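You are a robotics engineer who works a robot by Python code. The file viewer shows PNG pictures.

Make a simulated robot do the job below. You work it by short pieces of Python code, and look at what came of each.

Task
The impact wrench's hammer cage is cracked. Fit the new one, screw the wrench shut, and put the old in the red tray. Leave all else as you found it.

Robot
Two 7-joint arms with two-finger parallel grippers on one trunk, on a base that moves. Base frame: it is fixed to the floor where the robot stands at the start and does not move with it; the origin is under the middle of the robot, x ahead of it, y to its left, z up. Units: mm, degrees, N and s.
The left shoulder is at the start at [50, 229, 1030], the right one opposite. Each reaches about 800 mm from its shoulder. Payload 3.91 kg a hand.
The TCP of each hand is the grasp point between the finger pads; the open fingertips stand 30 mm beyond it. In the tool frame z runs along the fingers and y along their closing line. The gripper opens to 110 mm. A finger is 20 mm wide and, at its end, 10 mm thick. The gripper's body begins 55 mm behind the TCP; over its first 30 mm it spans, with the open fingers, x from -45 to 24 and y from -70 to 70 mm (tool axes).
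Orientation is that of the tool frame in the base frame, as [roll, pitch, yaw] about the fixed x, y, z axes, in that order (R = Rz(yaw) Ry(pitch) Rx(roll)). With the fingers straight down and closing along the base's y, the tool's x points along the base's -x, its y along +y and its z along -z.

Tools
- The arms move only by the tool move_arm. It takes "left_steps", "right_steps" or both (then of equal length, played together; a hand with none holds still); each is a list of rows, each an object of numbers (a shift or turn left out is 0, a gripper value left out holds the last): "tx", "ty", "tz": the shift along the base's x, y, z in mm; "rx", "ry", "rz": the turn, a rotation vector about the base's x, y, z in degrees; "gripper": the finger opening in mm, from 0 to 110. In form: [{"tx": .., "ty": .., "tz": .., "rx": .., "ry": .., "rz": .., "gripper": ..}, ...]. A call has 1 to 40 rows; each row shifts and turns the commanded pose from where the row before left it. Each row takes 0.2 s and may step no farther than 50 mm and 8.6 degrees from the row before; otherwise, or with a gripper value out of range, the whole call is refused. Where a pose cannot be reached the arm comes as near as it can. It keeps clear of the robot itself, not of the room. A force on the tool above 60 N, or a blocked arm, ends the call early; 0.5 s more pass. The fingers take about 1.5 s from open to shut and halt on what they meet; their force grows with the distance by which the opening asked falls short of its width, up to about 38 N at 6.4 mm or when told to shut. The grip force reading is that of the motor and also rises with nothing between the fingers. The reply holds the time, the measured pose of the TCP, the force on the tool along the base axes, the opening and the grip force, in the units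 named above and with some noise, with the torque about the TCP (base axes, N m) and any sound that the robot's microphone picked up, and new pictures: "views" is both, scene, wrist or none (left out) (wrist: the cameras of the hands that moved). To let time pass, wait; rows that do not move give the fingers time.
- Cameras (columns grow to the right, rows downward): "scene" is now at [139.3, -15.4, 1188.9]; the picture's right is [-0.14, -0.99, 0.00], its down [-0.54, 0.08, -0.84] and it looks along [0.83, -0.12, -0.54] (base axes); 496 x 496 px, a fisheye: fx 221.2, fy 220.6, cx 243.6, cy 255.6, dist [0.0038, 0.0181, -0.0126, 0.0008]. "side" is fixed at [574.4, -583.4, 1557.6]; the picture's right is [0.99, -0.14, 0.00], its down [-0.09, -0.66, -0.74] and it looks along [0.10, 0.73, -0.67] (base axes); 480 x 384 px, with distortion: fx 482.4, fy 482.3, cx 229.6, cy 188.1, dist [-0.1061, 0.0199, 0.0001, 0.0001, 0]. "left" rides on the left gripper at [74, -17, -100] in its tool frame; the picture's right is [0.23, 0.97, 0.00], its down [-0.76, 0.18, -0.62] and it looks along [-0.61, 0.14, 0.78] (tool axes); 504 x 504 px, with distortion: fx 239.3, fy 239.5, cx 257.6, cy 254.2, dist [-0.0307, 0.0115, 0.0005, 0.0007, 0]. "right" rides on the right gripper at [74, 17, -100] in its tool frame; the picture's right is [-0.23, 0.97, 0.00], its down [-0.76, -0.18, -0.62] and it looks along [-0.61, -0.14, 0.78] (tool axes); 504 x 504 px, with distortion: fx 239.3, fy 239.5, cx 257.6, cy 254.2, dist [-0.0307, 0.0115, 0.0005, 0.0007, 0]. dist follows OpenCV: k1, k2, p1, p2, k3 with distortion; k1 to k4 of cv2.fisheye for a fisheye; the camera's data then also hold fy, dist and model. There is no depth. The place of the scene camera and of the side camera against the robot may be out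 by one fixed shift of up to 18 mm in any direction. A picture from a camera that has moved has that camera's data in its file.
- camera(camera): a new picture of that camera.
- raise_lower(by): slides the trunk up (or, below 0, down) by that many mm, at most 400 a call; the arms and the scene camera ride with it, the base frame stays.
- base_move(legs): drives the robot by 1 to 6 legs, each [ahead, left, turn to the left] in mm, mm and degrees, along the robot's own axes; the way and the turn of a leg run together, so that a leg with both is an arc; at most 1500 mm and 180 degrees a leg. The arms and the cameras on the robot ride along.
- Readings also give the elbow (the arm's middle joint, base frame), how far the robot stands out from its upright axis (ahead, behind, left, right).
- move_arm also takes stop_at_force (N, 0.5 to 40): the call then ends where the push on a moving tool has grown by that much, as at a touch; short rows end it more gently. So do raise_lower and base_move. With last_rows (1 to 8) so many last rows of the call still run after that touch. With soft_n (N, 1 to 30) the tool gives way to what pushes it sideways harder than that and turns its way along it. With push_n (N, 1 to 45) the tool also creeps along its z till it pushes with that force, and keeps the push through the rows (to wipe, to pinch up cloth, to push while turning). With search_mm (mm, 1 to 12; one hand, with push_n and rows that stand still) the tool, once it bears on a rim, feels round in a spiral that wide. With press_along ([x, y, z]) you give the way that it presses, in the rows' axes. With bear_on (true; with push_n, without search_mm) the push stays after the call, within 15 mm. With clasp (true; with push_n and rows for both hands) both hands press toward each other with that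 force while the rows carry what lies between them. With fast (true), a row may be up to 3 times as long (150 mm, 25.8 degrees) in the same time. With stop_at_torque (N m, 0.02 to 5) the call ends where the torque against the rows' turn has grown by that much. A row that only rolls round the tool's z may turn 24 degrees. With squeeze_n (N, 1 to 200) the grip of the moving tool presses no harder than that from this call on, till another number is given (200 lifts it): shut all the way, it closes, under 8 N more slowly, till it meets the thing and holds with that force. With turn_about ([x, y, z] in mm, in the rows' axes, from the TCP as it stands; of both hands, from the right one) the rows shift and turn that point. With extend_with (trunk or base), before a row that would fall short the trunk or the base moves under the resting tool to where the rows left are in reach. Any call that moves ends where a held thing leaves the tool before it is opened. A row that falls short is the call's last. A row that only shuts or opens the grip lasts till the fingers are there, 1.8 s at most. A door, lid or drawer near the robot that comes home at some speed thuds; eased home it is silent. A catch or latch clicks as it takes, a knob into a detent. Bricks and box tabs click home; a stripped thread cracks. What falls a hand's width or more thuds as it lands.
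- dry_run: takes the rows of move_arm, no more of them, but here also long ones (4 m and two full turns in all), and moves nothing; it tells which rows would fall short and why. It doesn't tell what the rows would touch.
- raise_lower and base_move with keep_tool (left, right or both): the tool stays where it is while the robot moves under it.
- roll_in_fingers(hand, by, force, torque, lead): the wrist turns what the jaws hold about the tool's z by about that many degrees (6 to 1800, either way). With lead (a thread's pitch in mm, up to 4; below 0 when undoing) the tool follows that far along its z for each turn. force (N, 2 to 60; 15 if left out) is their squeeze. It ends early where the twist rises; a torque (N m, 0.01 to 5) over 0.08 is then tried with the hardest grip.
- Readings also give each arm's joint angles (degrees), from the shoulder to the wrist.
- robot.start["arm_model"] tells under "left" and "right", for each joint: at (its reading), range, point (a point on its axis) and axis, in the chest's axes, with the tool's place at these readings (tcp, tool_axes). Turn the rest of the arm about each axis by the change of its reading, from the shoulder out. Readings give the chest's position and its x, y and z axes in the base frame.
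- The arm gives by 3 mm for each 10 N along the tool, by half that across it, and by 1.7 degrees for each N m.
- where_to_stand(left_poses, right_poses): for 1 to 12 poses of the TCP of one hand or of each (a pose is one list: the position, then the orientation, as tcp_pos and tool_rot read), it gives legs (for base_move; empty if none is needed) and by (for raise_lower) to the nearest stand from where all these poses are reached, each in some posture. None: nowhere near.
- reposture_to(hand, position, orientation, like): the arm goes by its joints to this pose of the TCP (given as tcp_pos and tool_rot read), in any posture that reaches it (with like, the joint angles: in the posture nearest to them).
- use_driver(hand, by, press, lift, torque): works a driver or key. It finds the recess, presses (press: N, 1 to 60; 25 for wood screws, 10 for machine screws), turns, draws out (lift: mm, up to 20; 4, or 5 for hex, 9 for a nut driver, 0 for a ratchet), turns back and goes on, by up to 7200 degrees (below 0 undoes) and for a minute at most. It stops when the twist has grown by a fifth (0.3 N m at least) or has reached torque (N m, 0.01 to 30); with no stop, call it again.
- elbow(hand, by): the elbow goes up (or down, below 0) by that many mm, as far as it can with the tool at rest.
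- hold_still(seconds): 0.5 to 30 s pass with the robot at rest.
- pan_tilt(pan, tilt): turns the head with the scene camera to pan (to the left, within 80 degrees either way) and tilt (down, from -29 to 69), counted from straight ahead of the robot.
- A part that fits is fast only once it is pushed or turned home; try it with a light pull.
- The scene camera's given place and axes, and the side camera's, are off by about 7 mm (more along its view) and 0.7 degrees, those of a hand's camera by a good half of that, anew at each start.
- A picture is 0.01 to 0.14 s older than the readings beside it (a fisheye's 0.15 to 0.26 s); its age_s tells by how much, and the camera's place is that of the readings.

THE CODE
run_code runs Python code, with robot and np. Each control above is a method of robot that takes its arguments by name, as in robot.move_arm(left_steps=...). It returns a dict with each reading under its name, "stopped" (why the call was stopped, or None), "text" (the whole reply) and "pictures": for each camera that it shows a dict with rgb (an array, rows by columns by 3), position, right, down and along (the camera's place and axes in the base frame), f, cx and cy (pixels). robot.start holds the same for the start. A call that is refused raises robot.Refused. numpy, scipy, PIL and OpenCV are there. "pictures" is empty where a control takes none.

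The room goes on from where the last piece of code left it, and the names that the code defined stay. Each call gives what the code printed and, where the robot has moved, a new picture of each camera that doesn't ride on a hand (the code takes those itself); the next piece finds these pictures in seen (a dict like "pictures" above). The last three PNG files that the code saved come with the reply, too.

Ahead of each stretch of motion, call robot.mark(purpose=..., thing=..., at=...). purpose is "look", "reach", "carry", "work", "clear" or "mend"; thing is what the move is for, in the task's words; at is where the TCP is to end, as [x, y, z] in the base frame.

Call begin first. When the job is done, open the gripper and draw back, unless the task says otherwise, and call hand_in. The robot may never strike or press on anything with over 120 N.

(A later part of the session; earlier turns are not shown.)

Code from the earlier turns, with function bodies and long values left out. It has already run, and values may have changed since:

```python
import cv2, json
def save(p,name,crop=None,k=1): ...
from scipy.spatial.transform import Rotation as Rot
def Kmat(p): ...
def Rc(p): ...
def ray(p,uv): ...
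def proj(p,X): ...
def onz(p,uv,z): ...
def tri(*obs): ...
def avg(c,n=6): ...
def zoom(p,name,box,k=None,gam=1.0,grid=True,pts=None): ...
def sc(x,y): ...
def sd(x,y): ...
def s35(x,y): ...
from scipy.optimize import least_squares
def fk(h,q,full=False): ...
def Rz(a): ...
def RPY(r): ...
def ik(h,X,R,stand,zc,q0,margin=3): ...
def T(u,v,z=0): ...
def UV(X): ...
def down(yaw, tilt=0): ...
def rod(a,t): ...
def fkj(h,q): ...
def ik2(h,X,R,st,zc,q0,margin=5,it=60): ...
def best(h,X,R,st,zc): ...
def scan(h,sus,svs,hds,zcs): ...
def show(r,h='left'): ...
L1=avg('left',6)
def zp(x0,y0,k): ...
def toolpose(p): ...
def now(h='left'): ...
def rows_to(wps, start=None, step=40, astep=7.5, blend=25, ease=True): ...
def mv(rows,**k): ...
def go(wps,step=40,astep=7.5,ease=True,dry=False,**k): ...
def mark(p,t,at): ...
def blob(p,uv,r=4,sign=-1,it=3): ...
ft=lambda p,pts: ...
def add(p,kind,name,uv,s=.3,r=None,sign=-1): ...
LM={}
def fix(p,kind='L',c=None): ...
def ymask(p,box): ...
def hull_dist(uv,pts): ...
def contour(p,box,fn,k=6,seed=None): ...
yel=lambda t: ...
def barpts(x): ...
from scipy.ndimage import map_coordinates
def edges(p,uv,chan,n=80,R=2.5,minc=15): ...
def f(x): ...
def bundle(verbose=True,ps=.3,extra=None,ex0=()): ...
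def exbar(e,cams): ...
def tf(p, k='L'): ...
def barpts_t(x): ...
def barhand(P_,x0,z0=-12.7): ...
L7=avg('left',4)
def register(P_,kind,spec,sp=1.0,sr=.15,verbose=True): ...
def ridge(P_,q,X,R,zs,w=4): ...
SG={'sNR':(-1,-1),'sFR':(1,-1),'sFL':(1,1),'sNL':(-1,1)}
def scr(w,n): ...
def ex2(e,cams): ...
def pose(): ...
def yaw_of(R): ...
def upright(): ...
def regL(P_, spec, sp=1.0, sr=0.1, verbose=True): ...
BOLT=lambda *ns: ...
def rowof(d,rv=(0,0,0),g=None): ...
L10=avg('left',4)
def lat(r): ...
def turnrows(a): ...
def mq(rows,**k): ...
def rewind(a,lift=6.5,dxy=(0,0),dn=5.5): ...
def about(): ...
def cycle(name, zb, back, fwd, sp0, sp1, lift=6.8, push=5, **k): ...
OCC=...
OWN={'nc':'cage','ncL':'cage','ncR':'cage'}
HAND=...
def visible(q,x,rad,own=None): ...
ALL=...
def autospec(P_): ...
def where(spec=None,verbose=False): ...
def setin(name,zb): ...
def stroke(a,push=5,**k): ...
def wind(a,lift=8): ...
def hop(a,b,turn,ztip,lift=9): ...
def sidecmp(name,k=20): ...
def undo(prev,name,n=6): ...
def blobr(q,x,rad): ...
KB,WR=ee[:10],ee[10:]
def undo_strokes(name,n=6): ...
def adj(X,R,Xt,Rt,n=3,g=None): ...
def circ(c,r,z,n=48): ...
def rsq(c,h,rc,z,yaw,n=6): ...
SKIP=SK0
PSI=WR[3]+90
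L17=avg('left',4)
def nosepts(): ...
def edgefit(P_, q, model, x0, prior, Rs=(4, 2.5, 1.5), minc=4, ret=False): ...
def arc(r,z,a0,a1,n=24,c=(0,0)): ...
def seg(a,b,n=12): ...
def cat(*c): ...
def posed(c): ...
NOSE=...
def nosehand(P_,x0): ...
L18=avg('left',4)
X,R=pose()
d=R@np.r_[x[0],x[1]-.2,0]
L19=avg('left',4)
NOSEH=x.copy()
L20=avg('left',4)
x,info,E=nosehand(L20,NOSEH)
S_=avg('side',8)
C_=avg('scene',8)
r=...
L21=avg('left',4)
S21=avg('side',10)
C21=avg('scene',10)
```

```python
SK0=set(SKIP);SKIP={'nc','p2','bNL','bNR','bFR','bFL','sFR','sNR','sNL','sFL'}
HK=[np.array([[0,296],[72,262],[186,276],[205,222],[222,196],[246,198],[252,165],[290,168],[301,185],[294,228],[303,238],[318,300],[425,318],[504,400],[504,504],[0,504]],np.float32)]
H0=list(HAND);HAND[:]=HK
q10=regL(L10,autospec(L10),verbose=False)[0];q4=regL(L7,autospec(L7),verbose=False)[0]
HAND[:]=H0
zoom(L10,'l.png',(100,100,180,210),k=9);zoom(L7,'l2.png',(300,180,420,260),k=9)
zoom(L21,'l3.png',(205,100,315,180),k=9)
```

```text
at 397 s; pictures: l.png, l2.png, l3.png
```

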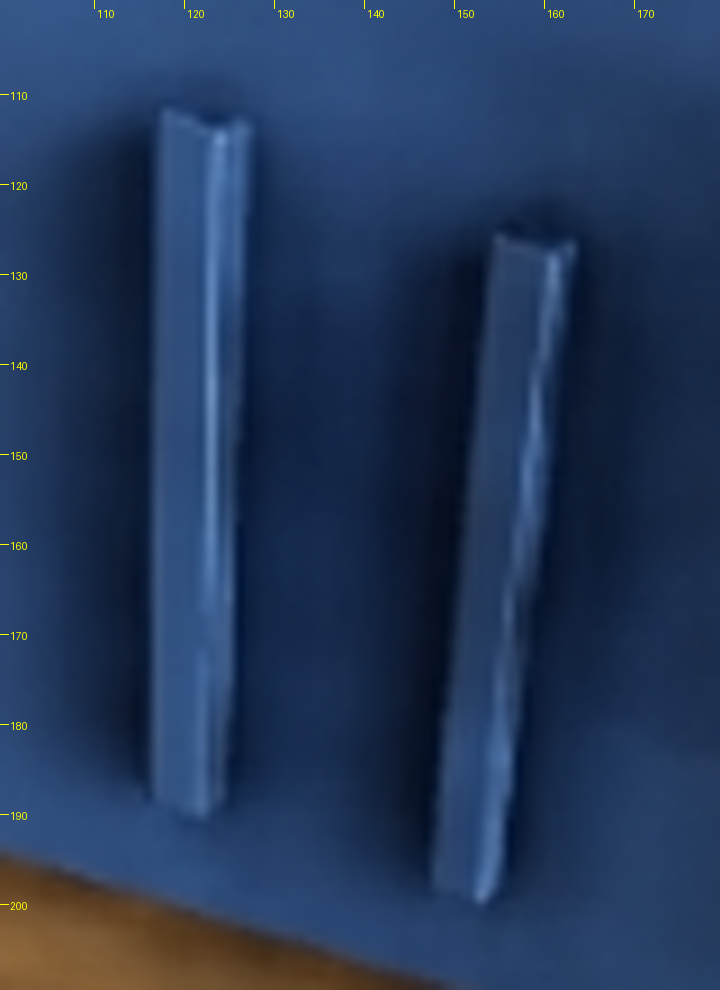

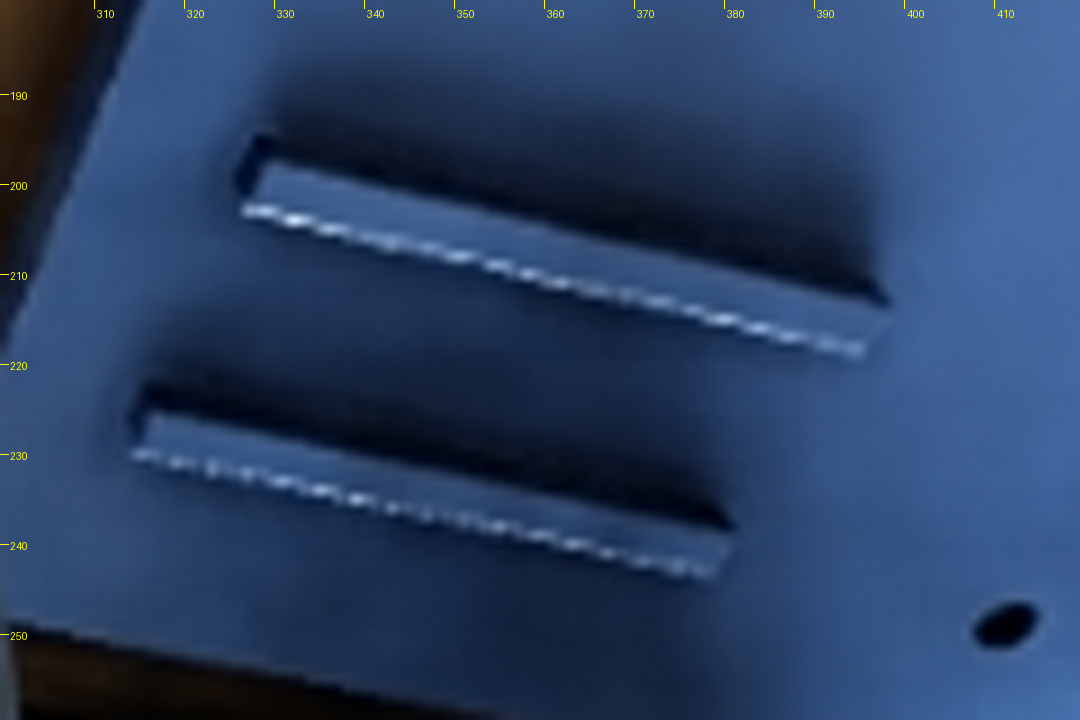

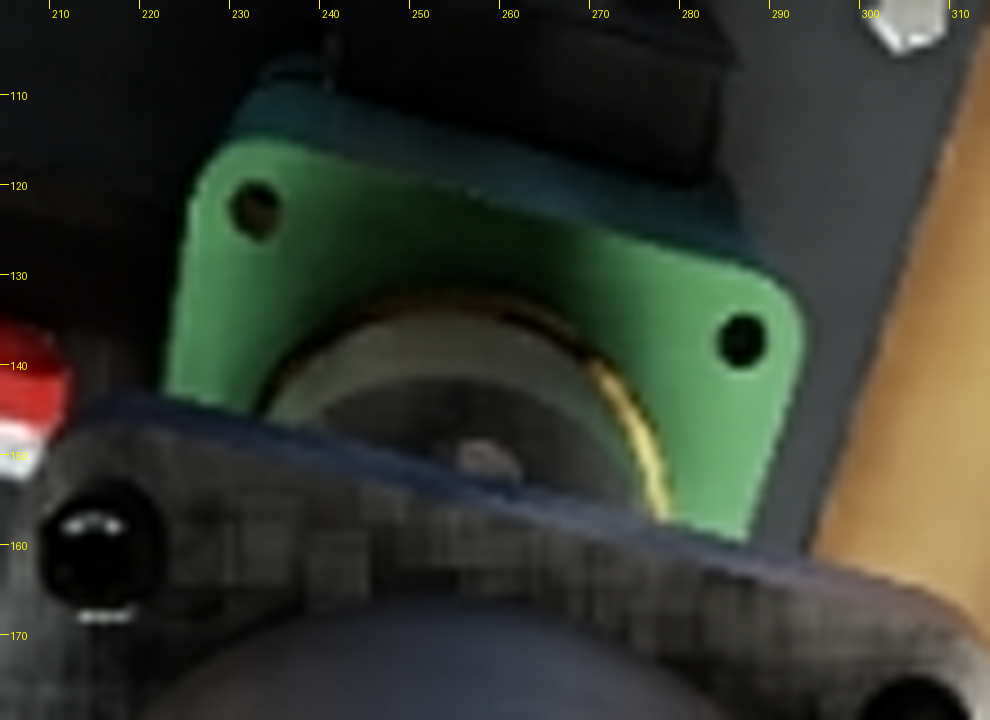

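```python
a=zp(100,100,9);b=zp(300,180,9)
RC=[]
for n,u1,u2 in [('R near out',a(163,108),b(890,303)),('R near in',a(222,132),b(864,357)),('R far out',a(152,800),b(268,162)),('R far in',a(207,817),b(243,213)),('L near in',a(495,235),b(736,528)),('L near out',a(556,254),b(712,579)),('L far in',a(433,890),b(152,411)),('L far out',a(487,902),b(133,457))]:
    X,e=tri((q10,u1),(q4,u2));RC.append(X);print(n,UV(X),e)
print(UV(np.mean(RC,0)))
```

```text
R near out [ 773.55 -284.19  842.27] [array([0., 0.]), array([ 0., -0.])]
R near in [ 773.24 -276.86  843.95] [array([0.1, 0.1]), array([ 0.1, -0.1])]
R far out [ 862.5  -282.48  843.27] [array([0.2, 0.2]), array([ 0.2, -0.2])]
R far in [ 862.5  -275.17  843.13] [array([0.2, 0.3]), array([ 0.3, -0.2])]
L near in [ 773.31 -246.69  842.39] [array([-0.1, -0.1]), array([-0.1,  0. ])]
L near out [ 772.58 -238.9   843.87] [array([0.2, 0.3]), array([ 0.2, -0.1])]
L far in [ 862.26 -244.53  843.2 ] [array([0.1, 0.1]), array([ 0.1, -0.1])]
L far out [ 861.66 -237.    842.99] [array([0.2, 0.3]), array([ 0.3, -0.2])]
[ 817.7  -260.73  843.14]
at 397 s; pictures: none, as the robot has not moved
```

```python
RAIL=np.mean(RC,0)
tgt=np.r_[RAIL[:2],912]
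mark('carry','nose housing',np.r_[RAIL[:2],890])
rows=rows_to([(T(775,-190,1058),None,None),(np.r_[RAIL[:2],965],None,None),(tgt,down(PSI),None)],start=pose(),step=32)+[dict()]
r=mq(rows);show(r)
L22=avg('left',4);print(nosehand(L22,NOSEH)[:2])
q=fix(L22)
zoom(L22,'l.png',(0,0,504,330),k=2,pts=proj(q,np.r_[np.array(RC),np.array(list(LM.values()))]))
```

```text
stop: None | t 399.4 | pos [853.2, -90.1, 911.3] uv [ 818.1 -258.4  911.3] rot [180.0, -0.1, -77.2] F [-0.1, 0.0, -1.8] Tq [0.0, 0.02, 0.0] w 57.4 gf 22.9 q [76.7, 44.7, -81.2, 96.3, -99.3, 90.3, -20.8]
  > left joints allow a turn about the tool's z of: [150.0, -190.0]
(array([-0.99,  0.67, 40.42, -0.64, -1.9 , -2.78]), (89, 0.38))
at 399 s; pictures: scene, side, l.png
```

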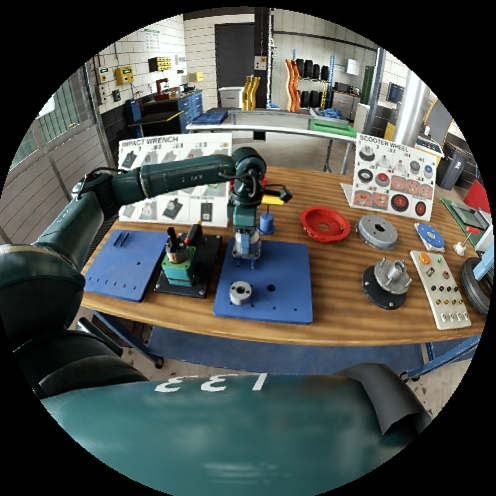

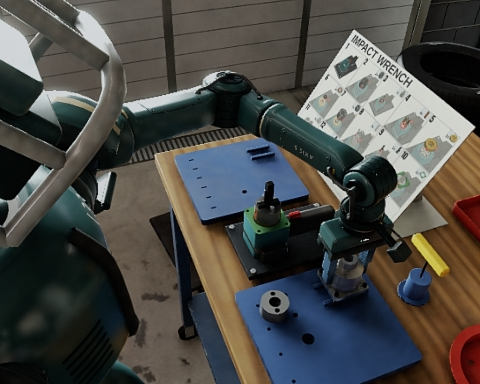

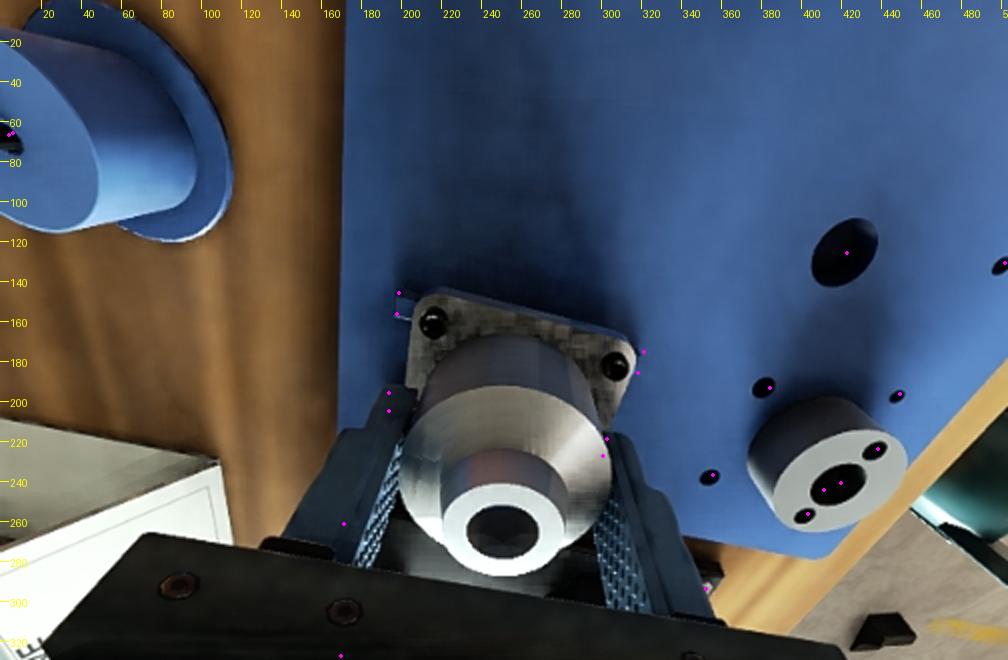

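```python
def handmask(w,obj=None):
    q=tf(L22);out=[np.array([[0,290],[72,262],[425,318],[504,400],[504,504],[0,504]],np.float32)]
    for s in(-1,1):
        pts=np.array([[x,s*(w/2+y),z] for x in(-11,11) for y,z in[(-1,31),(11,31),(17,5),(20,-55),(-1,-55)]])
        out.append(cv2.convexHull(proj(q,pts).astype(np.float32))[:,0])
    if obj is not None: out.append(cv2.convexHull(proj(q,obj).astype(np.float32))[:,0])
    HAND[:]=out
handmask(57,np.r_[rsq((0,0),37,7,47,0),rsq((0,0),37,7,38,0),circ((0,0),31,0),circ((0,0),17,-20)])
OCC.pop('nose');OCC.pop('cone');OCC.pop('neck');OCC['oldcage']=('cyl',WR[:2],25,905,945);OCC['anvil']=('cyl',WR[:2],9.5,930,992);OCC['body']=('box',WR[:2],35.5,830,906)
SKIP={'nc','bNL','bNR','bFR','bFL','sFR','sNR','sNL','sFL','bore'}
q,X,R=regL(L22,autospec(L22));print(UV(X),UV(RAIL))
d=RAIL-X-R@np.r_[NOSEH[:2],0]
r=mq([dict(tx=d[0]*.6,ty=d[1]*.6,tz=-4),dict(tx=d[0]*.4,ty=d[1]*.4,tz=-4)]+[dict(tz=-3)]*2+[dict(tz=-2)]*6,stop_at_force=4);show(r)
L23=avg('left',4);q,X,R=regL(L23,autospec(L23));print(UV(X))
S_=avg('side',8);C_=avg('scene',8)
zoom(L23,'l2.png',(170,110,340,290),k=6,gam=.7);zoom(S_,'sd.png',(305,250,385,320),k=12,gam=.7);zoom(C_,'sc.png',(220,225,280,285),k=14,gam=.8)
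```

```text
regL [-1.5  -0.98 -1.03 -0.01 -0.03  0.01] {'h2': [-0.1, -0.5], 'p1': [-0.3, -0.1], 'p2': [1.2, 0.9], 'big': [0.0, 0.4], 'ncL': [-0.1, -0.0], 'ncR': [0.1, -0.2]}
[ 816.89 -258.98  909.44] [ 817.7  -260.73  843.14]
   ! stopped in row 9 (left hand): the force on the tool changed by as much as was asked; the commanded pose now lies on the row's line, as far along as the tool got ["stopped in row 9 (left hand): the force on the tool changed by as much as was asked; the commanded pose now lies on the row's line, as far along as the tool got"]
stop: stopped in row 9 (left hand): the force on the tool changed by as much as was asked; the commanded pose now lies on the row's line, as far along as the tool got | t 401.6 | pos [853.0, -91.4, 893.0] uv [ 817.7 -259.6  893. ] rot [180.0, -0.1, -77.2] F [0.3, 0.6, -0.3] Tq [-0.03, 0.06, 0.02] w 57.4 gf 22.7 q [75.1, 44.4, -81.9, 95.6, -100.7, 88.6, -21.1]
  > left joints allow a turn about the tool's z of: [150.0, -190.0]
  > stopped in row 9 (left hand): the force on the tool changed by as much as was asked; the commanded pose now lies on the row's line, as far along as the tool got
regL [-1.7   0.8  -1.05  0.01 -0.04 -0.02] {'h2': [-0.2, -0.6], 'p1': [-0.2, -0.1], 'p2': [0.8, 0.9], 'big': [0.1, 0.4], 'ncL': [-0.2, 0.0], 'ncR': [0.1, -0.3]}
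[ 817.   -259.33  892.86]
at 402 s; pictures: scene, side, l2.png, sd.png, sc.png
```

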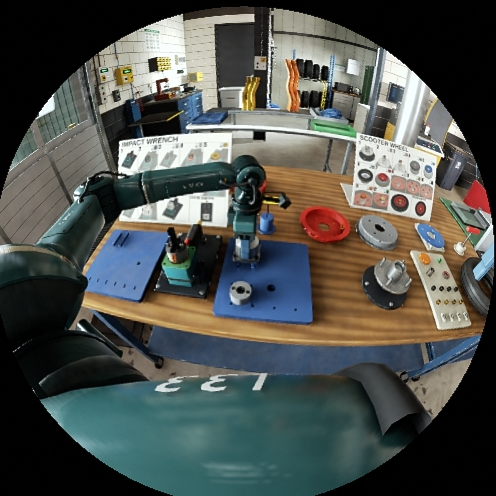

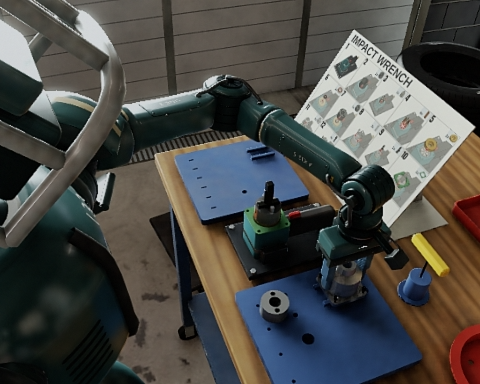

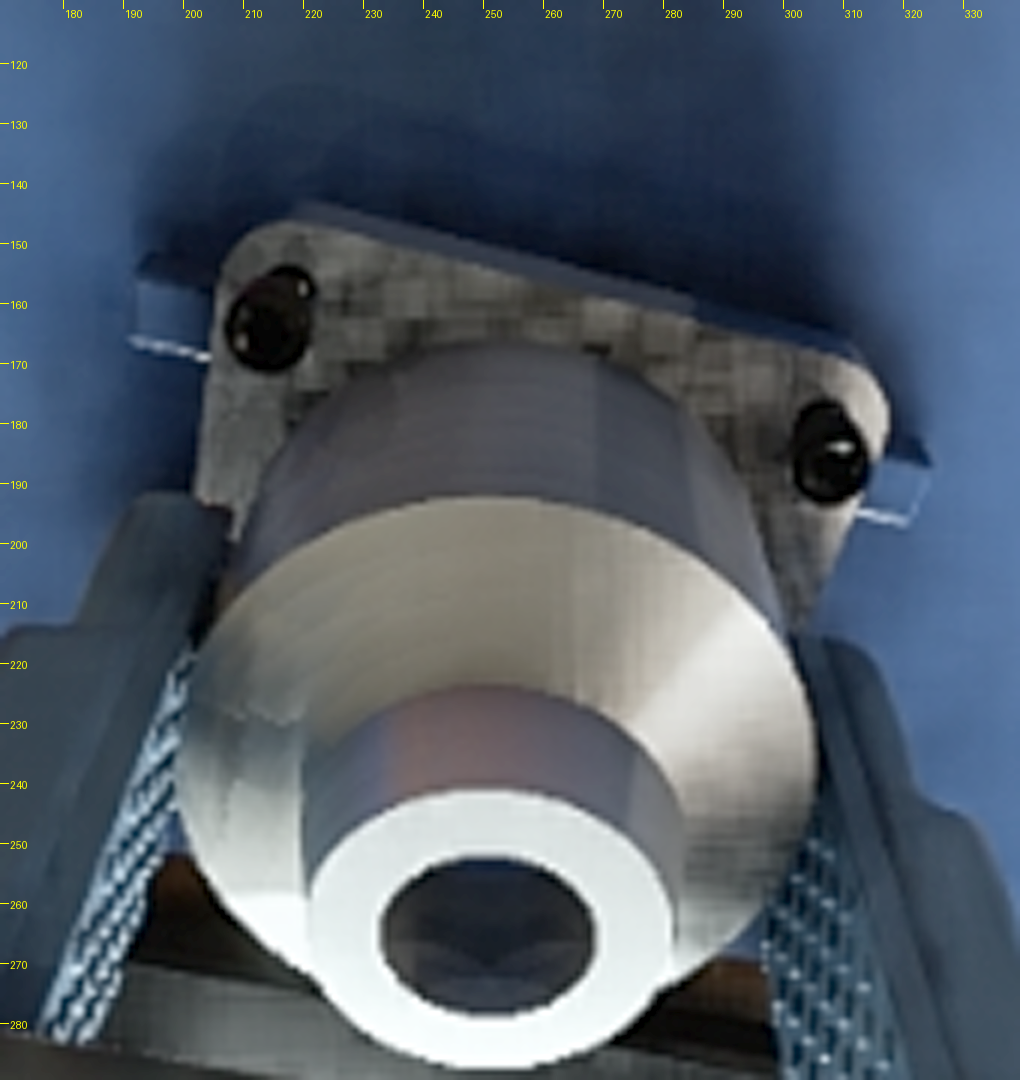

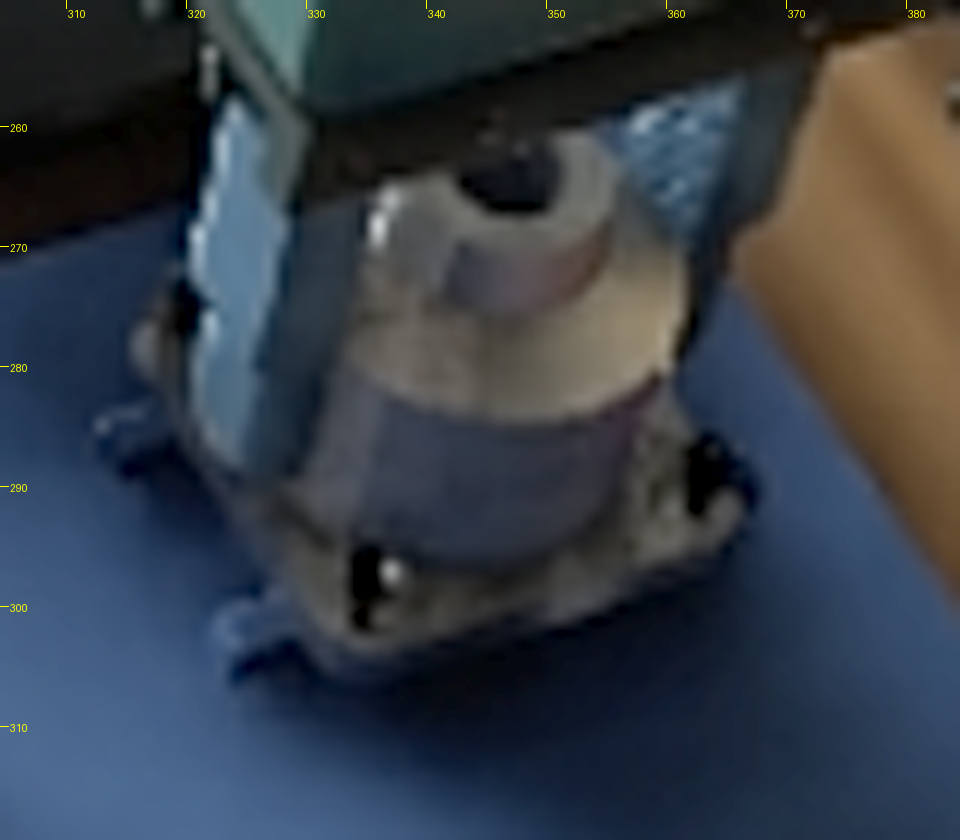

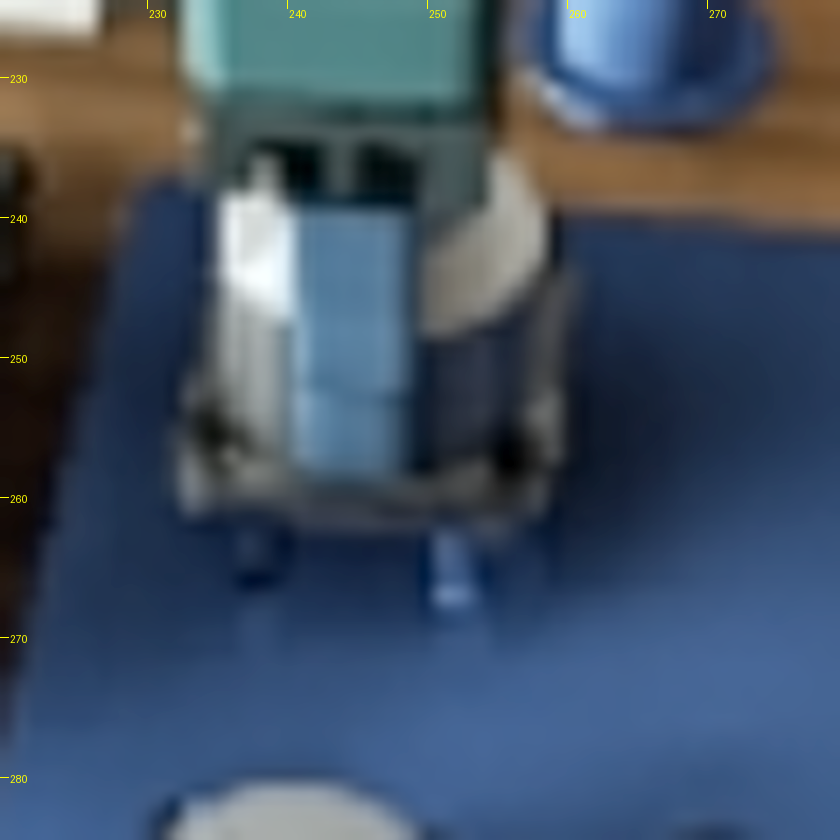

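```python
r=mq([dict(tz=-1),dict(),dict()]);show(r)
if r['left_ft_force'][2]>0.3:
    mark('clear','nose housing',np.r_[RAIL[:2],950])
    r=mq([dict(gripper=76)]);show(r)
    L24=avg('left',4);print(nosehand(L24,NOSEH)[:2]);zoom(L24,'l2.png',(170,110,340,290),k=6,gam=.7)
```

```text
stop: None | t 402.3 | pos [853.0, -91.4, 893.0] uv [ 817.7 -259.6  893. ] rot [180.0, -0.1, -77.2] F [-1.1, -0.8, 2.7] Tq [0.05, -0.07, -0.01] w 57.4 gf 22.4 q [75.0, 44.4, -81.9, 95.5, -100.7, 88.6, -21.2]
  > left joints allow a turn about the tool's z of: [150.0, -190.0]
stop: None | t 403.1 | pos [853.3, -91.6, 891.0] uv [ 817.9 -259.9  891. ] rot [-180.0, -0.2, -77.5] F [0.7, -0.4, 0.0] Tq [0.0, -0.04, -0.02] w 76.5 gf 0.1 q [75.0, 44.3, -81.9, 95.6, -100.8, 88.5, -21.4]
  > left joints allow a turn about the tool's z of: [150.0, -190.0]
(array([ 0.14, -0.08, 39.8 , -0.04, -0.63,  0.16]), (100, 0.36))
at 403 s; pictures: scene, side, l2.png
```

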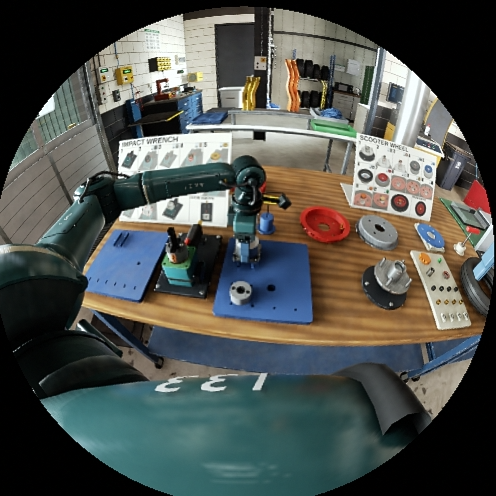

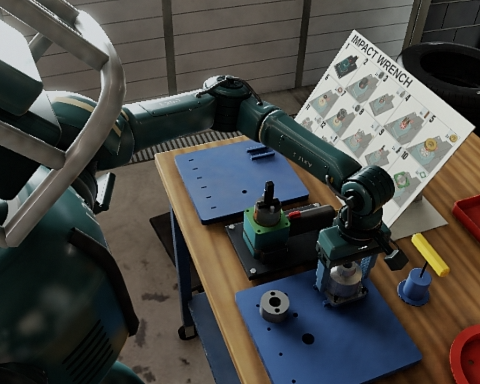

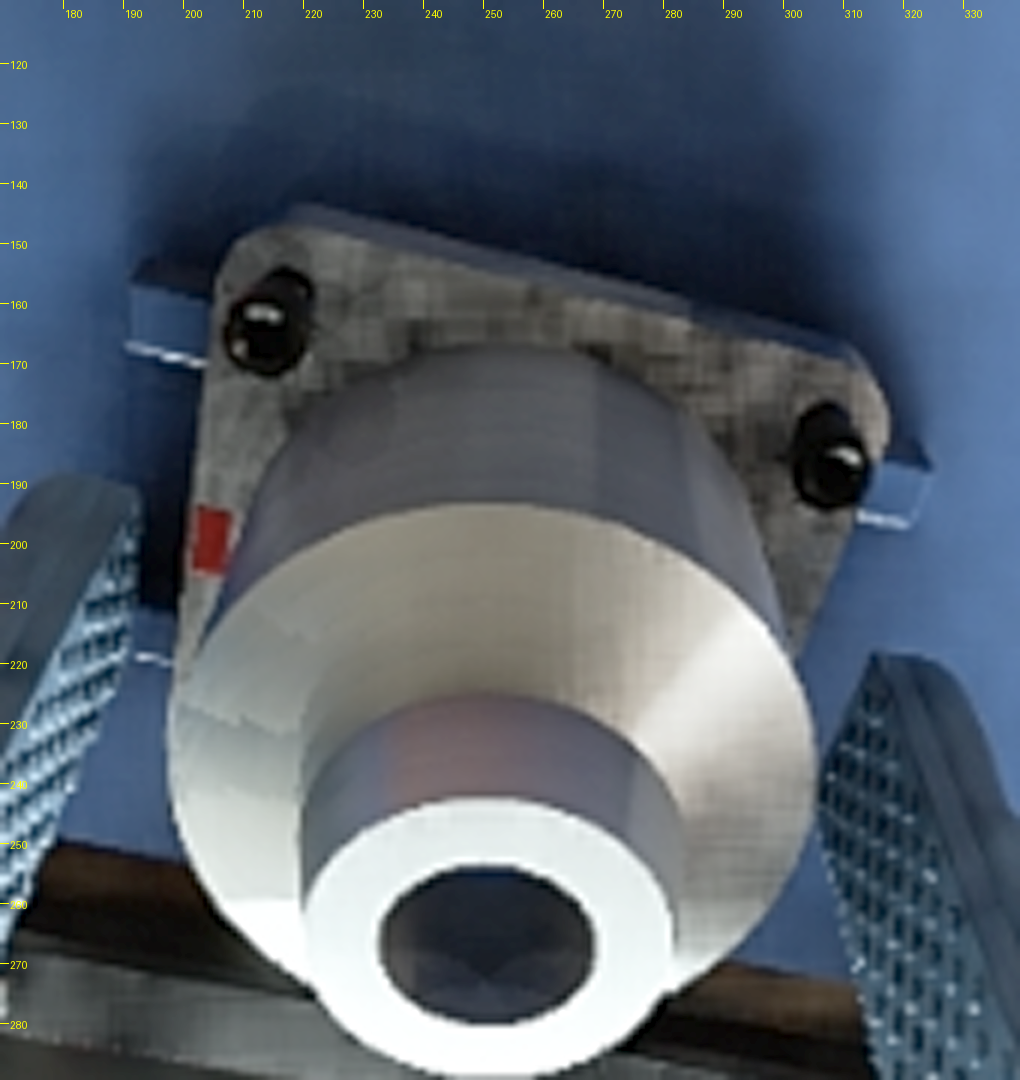

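```python
handmask(76);OCC['nose']=('cyl',RAIL[:2],42,835,895);OCC['neck']=('cyl',RAIL[:2],17,890,912)
q,X,R=regL(L24,autospec(L24));NOSEREST=(X.copy(),R.copy());print(UV(X))
tgt=np.r_[WR[:2],1030]
mark('reach','anvil',np.r_[WR[:2],985])
rows=rows_to([(X+[0,0,62],None,None),(T(775,-190,1032),None,36),(tgt,down(PSI),36)],start=pose(),step=38)+[dict()]
r=mq(rows);show(r)
handmask(36)
L25=avg('left',6);q25,X,R=regL(L25,autospec(L25));print(UV(X))
zoom(L25,'l.png',(0,0,504,330),k=2,pts=proj(q25,np.array(list(LM.values()))))
zoom(L25,'l2.png',(195,115,315,235),k=9,gam=.7)
```

```text
regL [-1.38 -0.29 -0.12  0.01 -0.02  0.03] {'h2': [-0.0, -0.7], 'p1': [-0.3, -0.1], 'p2': [1.1, 1.0], 'big': [-0.1, 0.2], 'ncL': [-0.1, 0.0], 'ncR': [0.2, -0.2]}
[ 816.58 -259.34  891.31]
stop: None | t 405.3 | pos [736.0, 35.7, 1030.4] uv [ 728.3 -111.8 1030.4] rot [-179.9, -0.1, -77.6] F [0.7, -0.6, -0.3] Tq [0.02, 0.03, 0.01] w 36.4 gf 0.1 q [84.2, 76.5, -69.5, 122.4, -83.0, 103.3, -25.5]
  > left joints allow a turn about the tool's z of: [140.0, -190.0]
regL [-0.24 -0.27 -0.16 -0.02  0.    0.01] {'v2': [0.2, 0.2], 'v3': [-0.1, -0.3]}
[ 729.52 -112.26 1031.12]
at 405 s; pictures: scene, side, l.png, l2.png
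```

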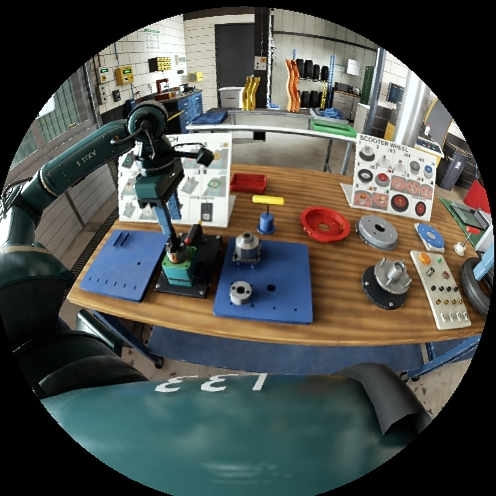

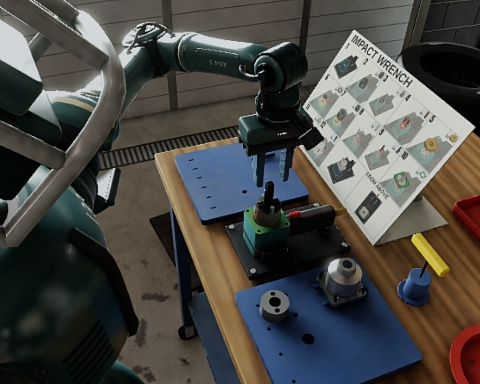

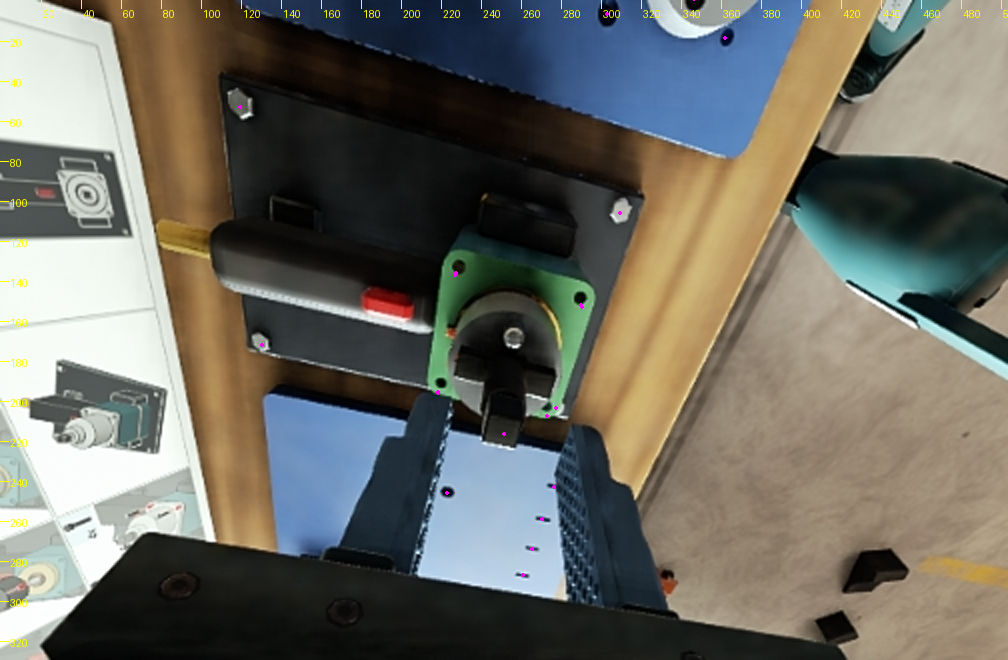

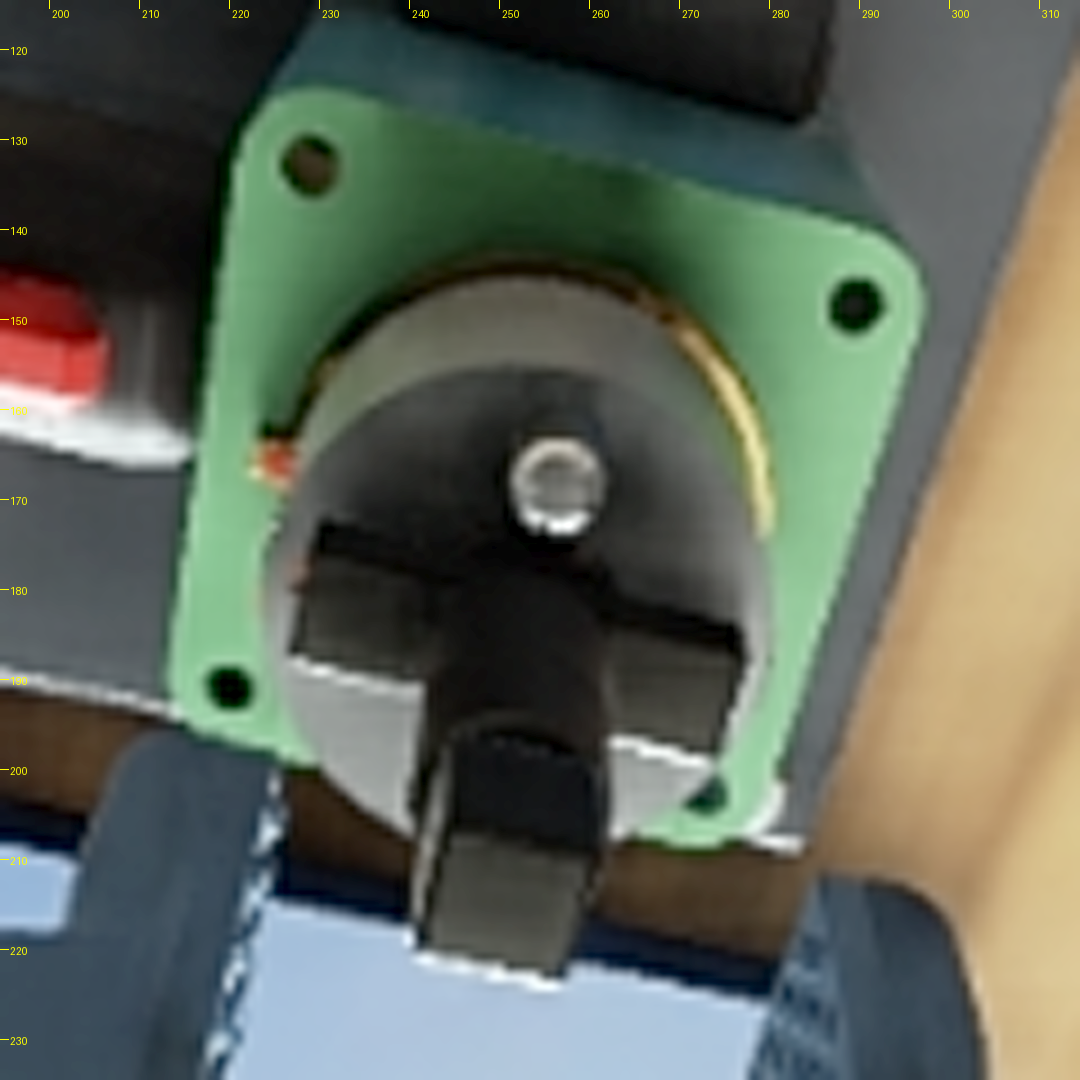

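```python
e=zp(195,115,9)
sp=[('h1',2.5,-1,.3),('rot',5,-1,.3),('v1',6.5,-1,.5),('v2',6.5,-1,.4),('v3',6.5,-1,.5),('p1',3.5,-1,.4),('bNR',5.5,1,1),('bFR',5.5,1,1),('bFL',5.5,1,1.5)]
q25,X25,R25=regL(L25,sp)
S25=avg('side',10);C25=avg('scene',10)
SS=[('h2',2.8,-1),('h3',2.8,-1),('h4',2.8,-1),('big',7.5,-1),('p2',3.5,-1),('bNL',4,1),('bNR',4,1),('rot',3.6,-1)]
s25=register(S25,'S',SS);c25=register(C25,'C',[('h3',2.6,-1),('h4',2.6,-1),('big',5.5,-1),('nc',5.5,-1),('bNL',3.2,1),('bNR',3.2,1),('rot',3,-1)])
for n,uv in [('sFR',e(310,166)),('sNR',e(856,306)),('sFL',e(230,689))]:
    uv=blob(L25,uv,4.8 if n!='sFL' else 4);o=[(q25,uv)]
    if n!='sFL': o.append((s25,blob(S25,proj(s25,np.r_[LM[n][:2],905.5]),2.6)))
    print(n,[UV(onz(q25,uv,z)-LM[n])[:2] for z in(904,905.5,907)],(UV(tri(*o)[0]) if len(o)>1 else ''))
zoom(S25,'sd.png',(238,172,298,240),k=15,gam=.6);zoom(C25,'sc.png',(155,220,200,275),k=18,gam=.7)
```

```text
regL [ 0.04  0.21 -0.23  0.01 -0.02  0.04] {'h1': [-0.1, 0.1], 'rot': [0.0, 0.1], 'v1': [-0.1, -0.0], 'v2': [0.5, 0.1], 'v3': [0.1, -0.4], 'bNR': [0.4, 0.2], 'bFR': [-1.9, -1.3], 'bFL': [1.0, 0.1]}
reg S [-0.07  0.32 -0.1  -0.    0.    0.01] before [-0.16 -0.12] after 0.33221523568539624
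reg C [-0.05  0.3  -0.2   0.08  0.02  0.  ] before [-0.39 -0.08] after 0.7132897761950403
sFR [array([0.17, 0.33]), array([ 0.09, -0.02]), array([ 0.  , -0.37])] [ 758.73 -135.27  905.36]
sNR [array([-0.16,  0.43]), array([0.12, 0.09]), array([ 0.41, -0.26])] [ 702.99 -136.33  905.91]
sFL [array([0.32, 0.73]), array([0.24, 0.01]), array([ 0.17, -0.7 ])]
at 405 s; pictures: sd.png, sc.png
```

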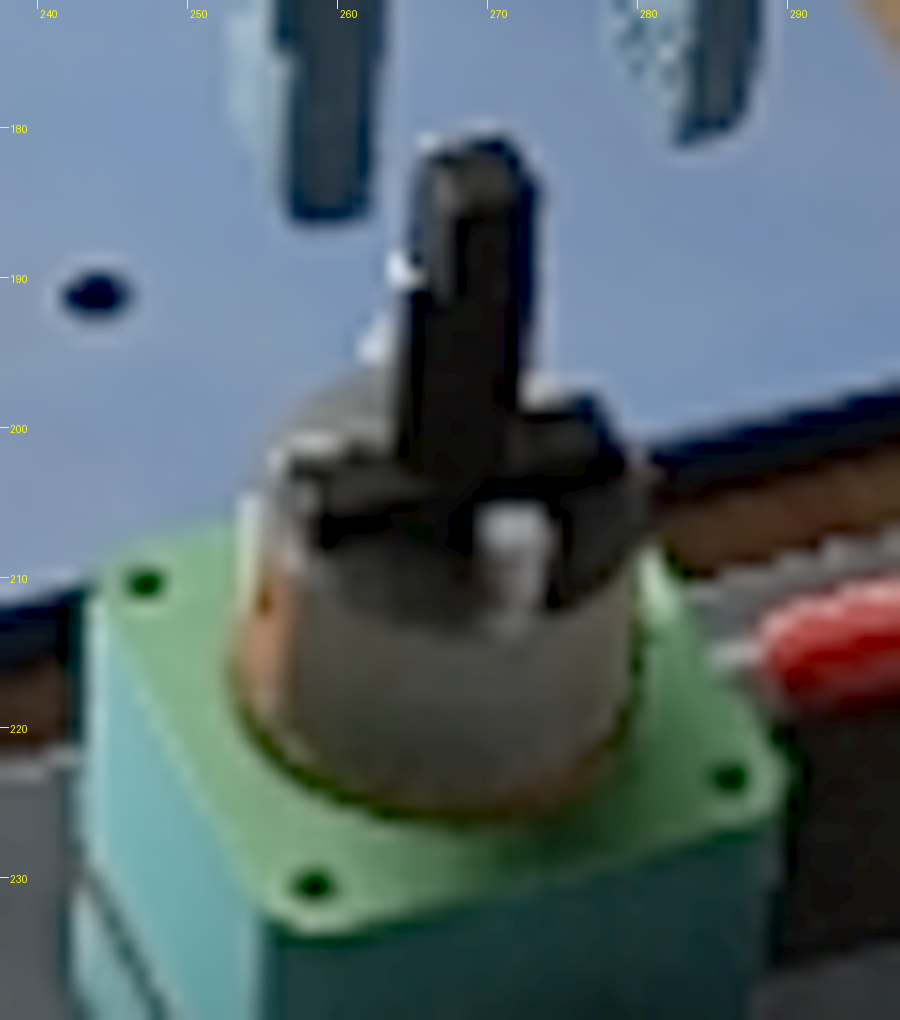

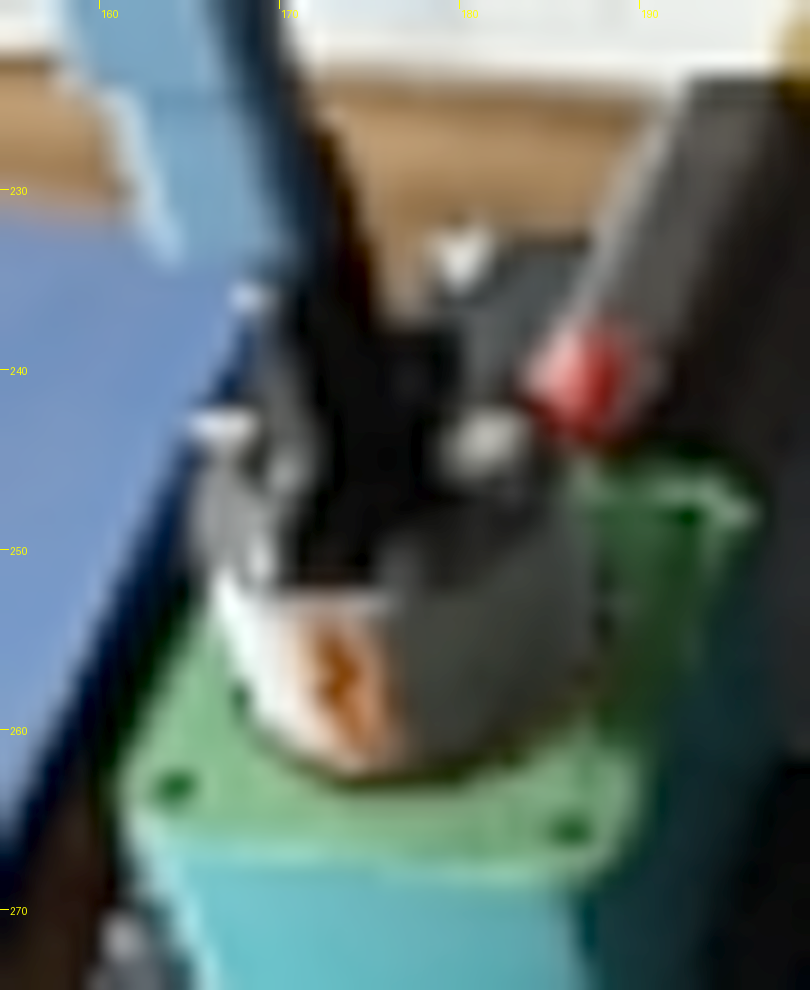

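```python
for n in SG:
    LM['g'+n[1:]]=np.r_[LM[n][:2],905.6];ALL['g'+n[1:]]=('g'+n[1:],2.6,-1,.25);OWN['g'+n[1:]]='body'
g=zp(238,172,15);c=zp(155,220,18)
def W(X): return (np.array(X)-np.r_[WR[:2],0])@Rz(WR[3])
X,er=tri((q25,e(557,487)),(s25,g(513,525)),(c25,c(487,437)));print('pin top',W(X),er)
for z in(932,935,938): print(z,[np.hypot(*W(onz(q25,e(*uv),z))[:2]).round(1) for uv in[(520,366),(400,390),(690,430),(285,600),(340,775),(773,640)]])
for z in(942,945): print('lugs',z,[W(onz(q25,e(*uv),z))[:2] for uv in[(315,555),(290,655),(745,655),(722,755)]])
print('dowel',[W(onz(q25,e(277,462),z))[:2] for z in(906,910,914)])
print('anvil top',[W(onz(q25,e(*uv),991))[:2] for uv in[(433,830),(588,856),(566,977),(414,950)]])
print('new cage',[np.linalg.norm(onz(fix(L1),uv,863.8)-LM['nc']).round(1) for uv in[zp(215,70,5)(*p) for p in[(560,79),(628,160),(535,268),(466,190)]]],W(LM['ncL'])-W(LM['ncR']))
```

```text
pin top [  0.17 -17.37 947.73] [array([ 0.4, -0. ]), array([0.2, 0.5]), array([-0.4, -0.3])]
932 [np.float64(22.5), np.float64(23.2), np.float64(23.0), np.float64(23.2), np.float64(26.3), np.float64(24.9)]
935 [np.float64(23.4), np.float64(23.9), np.float64(23.6), np.float64(22.8), np.float64(25.1), np.float64(24.5)]
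938 [np.float64(24.3), np.float64(24.6), np.float64(24.2), np.float64(22.5), np.float64(23.8), np.float64(24.1)]
lugs 942 [array([20.19, -4.14]), array([20.93,  5.94]), array([-20.77,  -3.99]), array([-21.47,   6.35])]
lugs 945 [array([20.1 , -5.34]), array([20.82,  4.59]), array([-20.23,  -5.19]), array([-20.92,   4.99])]
dowel [array([26.85,  1.21]), array([26.63, -0.23]), array([26.41, -1.67])]
anvil top [array([ 6.78, -5.1 ]), array([-4.92, -5.67]), array([-5.75,  4.96]), array([6.21, 5.33])]
new cage [np.float64(25.4), np.float64(24.3), np.float64(24.7), np.float64(24.8)] [ 6.67 33.84 -0.02]
at 405 s; pictures: none, as the robot has not moved
```

```python
OCC['oldcage']=('cyl',WR[:2],24.3,909,938);OCC['lugs']=('box',WR[:2],(21.5,5.5),938,945);OCC['anvil']=('cyl',WR[:2],8.5,938,992)
def loc(verbose=True,n=4,**k):
    P_=avg('left',n);sp=autospec(P_)
    if len(sp)==0: print('no landmarks');return P_,fix(P_),*toolpose(P_)
    q,X,R=regL(P_,sp,verbose=verbose,**k);return P_,q,X,R
r=mq(rows_to([(np.r_[WR[:2],985],down(PSI),30)],start=(X25,R25),step=22)+[dict()]*2);show(r)
handmask(30)
L26,q,X,R=loc();print(W(X),Rot.from_matrix(R).as_euler('xyz',degrees=True))
zoom(L26,'l2.png',(185,125,325,275),k=7,gam=.7)
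```

```text
stop: None | t 406.6 | pos [734.7, 44.0, 982.5] uv [ 728.7 -103.4  982.5] rot [-180.0, -0.1, -77.6] F [0.1, -0.9, -1.0] Tq [0.02, 0.0, 0.03] w 30.4 gf 0.1 q [78.0, 79.1, -72.6, 123.9, -88.7, 96.0, -27.6]
  > left joints allow a turn about the tool's z of: [140.0, -200.0]
regL [-0.77 -0.79  0.08 -0.01  0.01  0.01] {'gNR': [0.1, -0.0], 'gFR': [-0.0, 0.0]}
[ -1.02   3.44 983.78] [179.95   0.13 -77.61]
at 407 s; pictures: scene, side, l2.png
```

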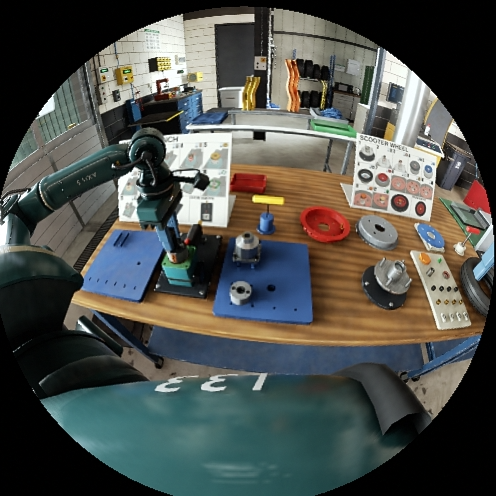

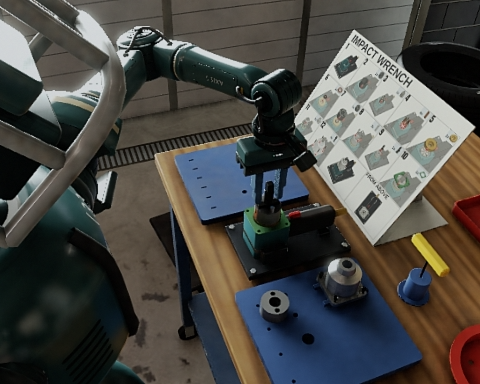

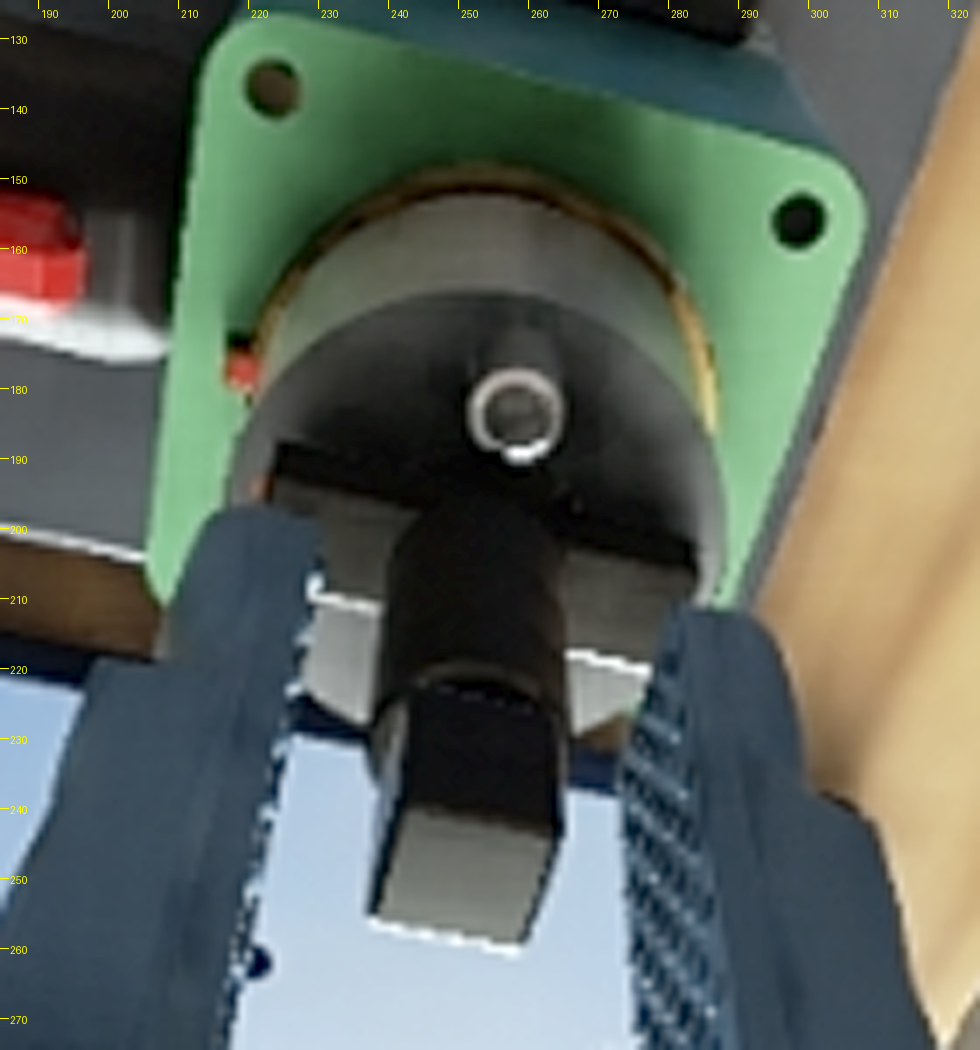

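```python
CMD=[X.copy(),R.copy()]
_mq=mq
def mq(rows,**k):
    r=_mq(rows,**k)
    ta=np.array(k['turn_about'],float) if 'turn_about' in k else np.zeros(3)
    for w in rows:
        dR=Rot.from_rotvec([w.get(c,0) for c in('rx','ry','rz')],degrees=True).as_matrix();d=np.array([w.get(c,0) for c in('tx','ty','tz')],float)
        CMD[0]=CMD[0]+d+ta-dR@ta;ta=dR@ta;CMD[1]=dR@CMD[1]
    if r['stopped'] or 'push_n' in k: CMD[0]=CMD[0].copy();CMD[0][2]=pose()[0][2]-max(r['left_ft_force'][2],0)*.3
    return r
def to(wps,settle=1,step=36,astep=7.5,**k):
    rows=rows_to(wps,start=(CMD[0],CMD[1]),step=step,astep=astep)+[dict()]*settle
    for i in range(0,len(rows),40):
        r=mq(rows[i:i+40],**k)
        if r['stopped']:break
    return r
def lag(X,R): print('   true-cmd',UV(X-CMD[0]),Rot.from_matrix(R@CMD[1].T).as_rotvec(degrees=True))
d=np.r_[WR[:2],984]-X
r=mq([rowof(d*.6,g=24),rowof(d*.4,g=22),dict(),dict()]);handmask(22)
L27,q,X,R=loc();print(W(X));lag(X,R)
```

```text
regL [-0.36 -0.61  0.42 -0.01  0.01  0.  ] {'gNR': [0.1, 0.0], 'gFR': [-0.1, -0.0]}
[  1.54   0.09 984.9 ]
   true-cmd [1.54 0.11 0.9 ] [-0.11  0.01  0.38]
at 408 s; pictures: scene, side
```

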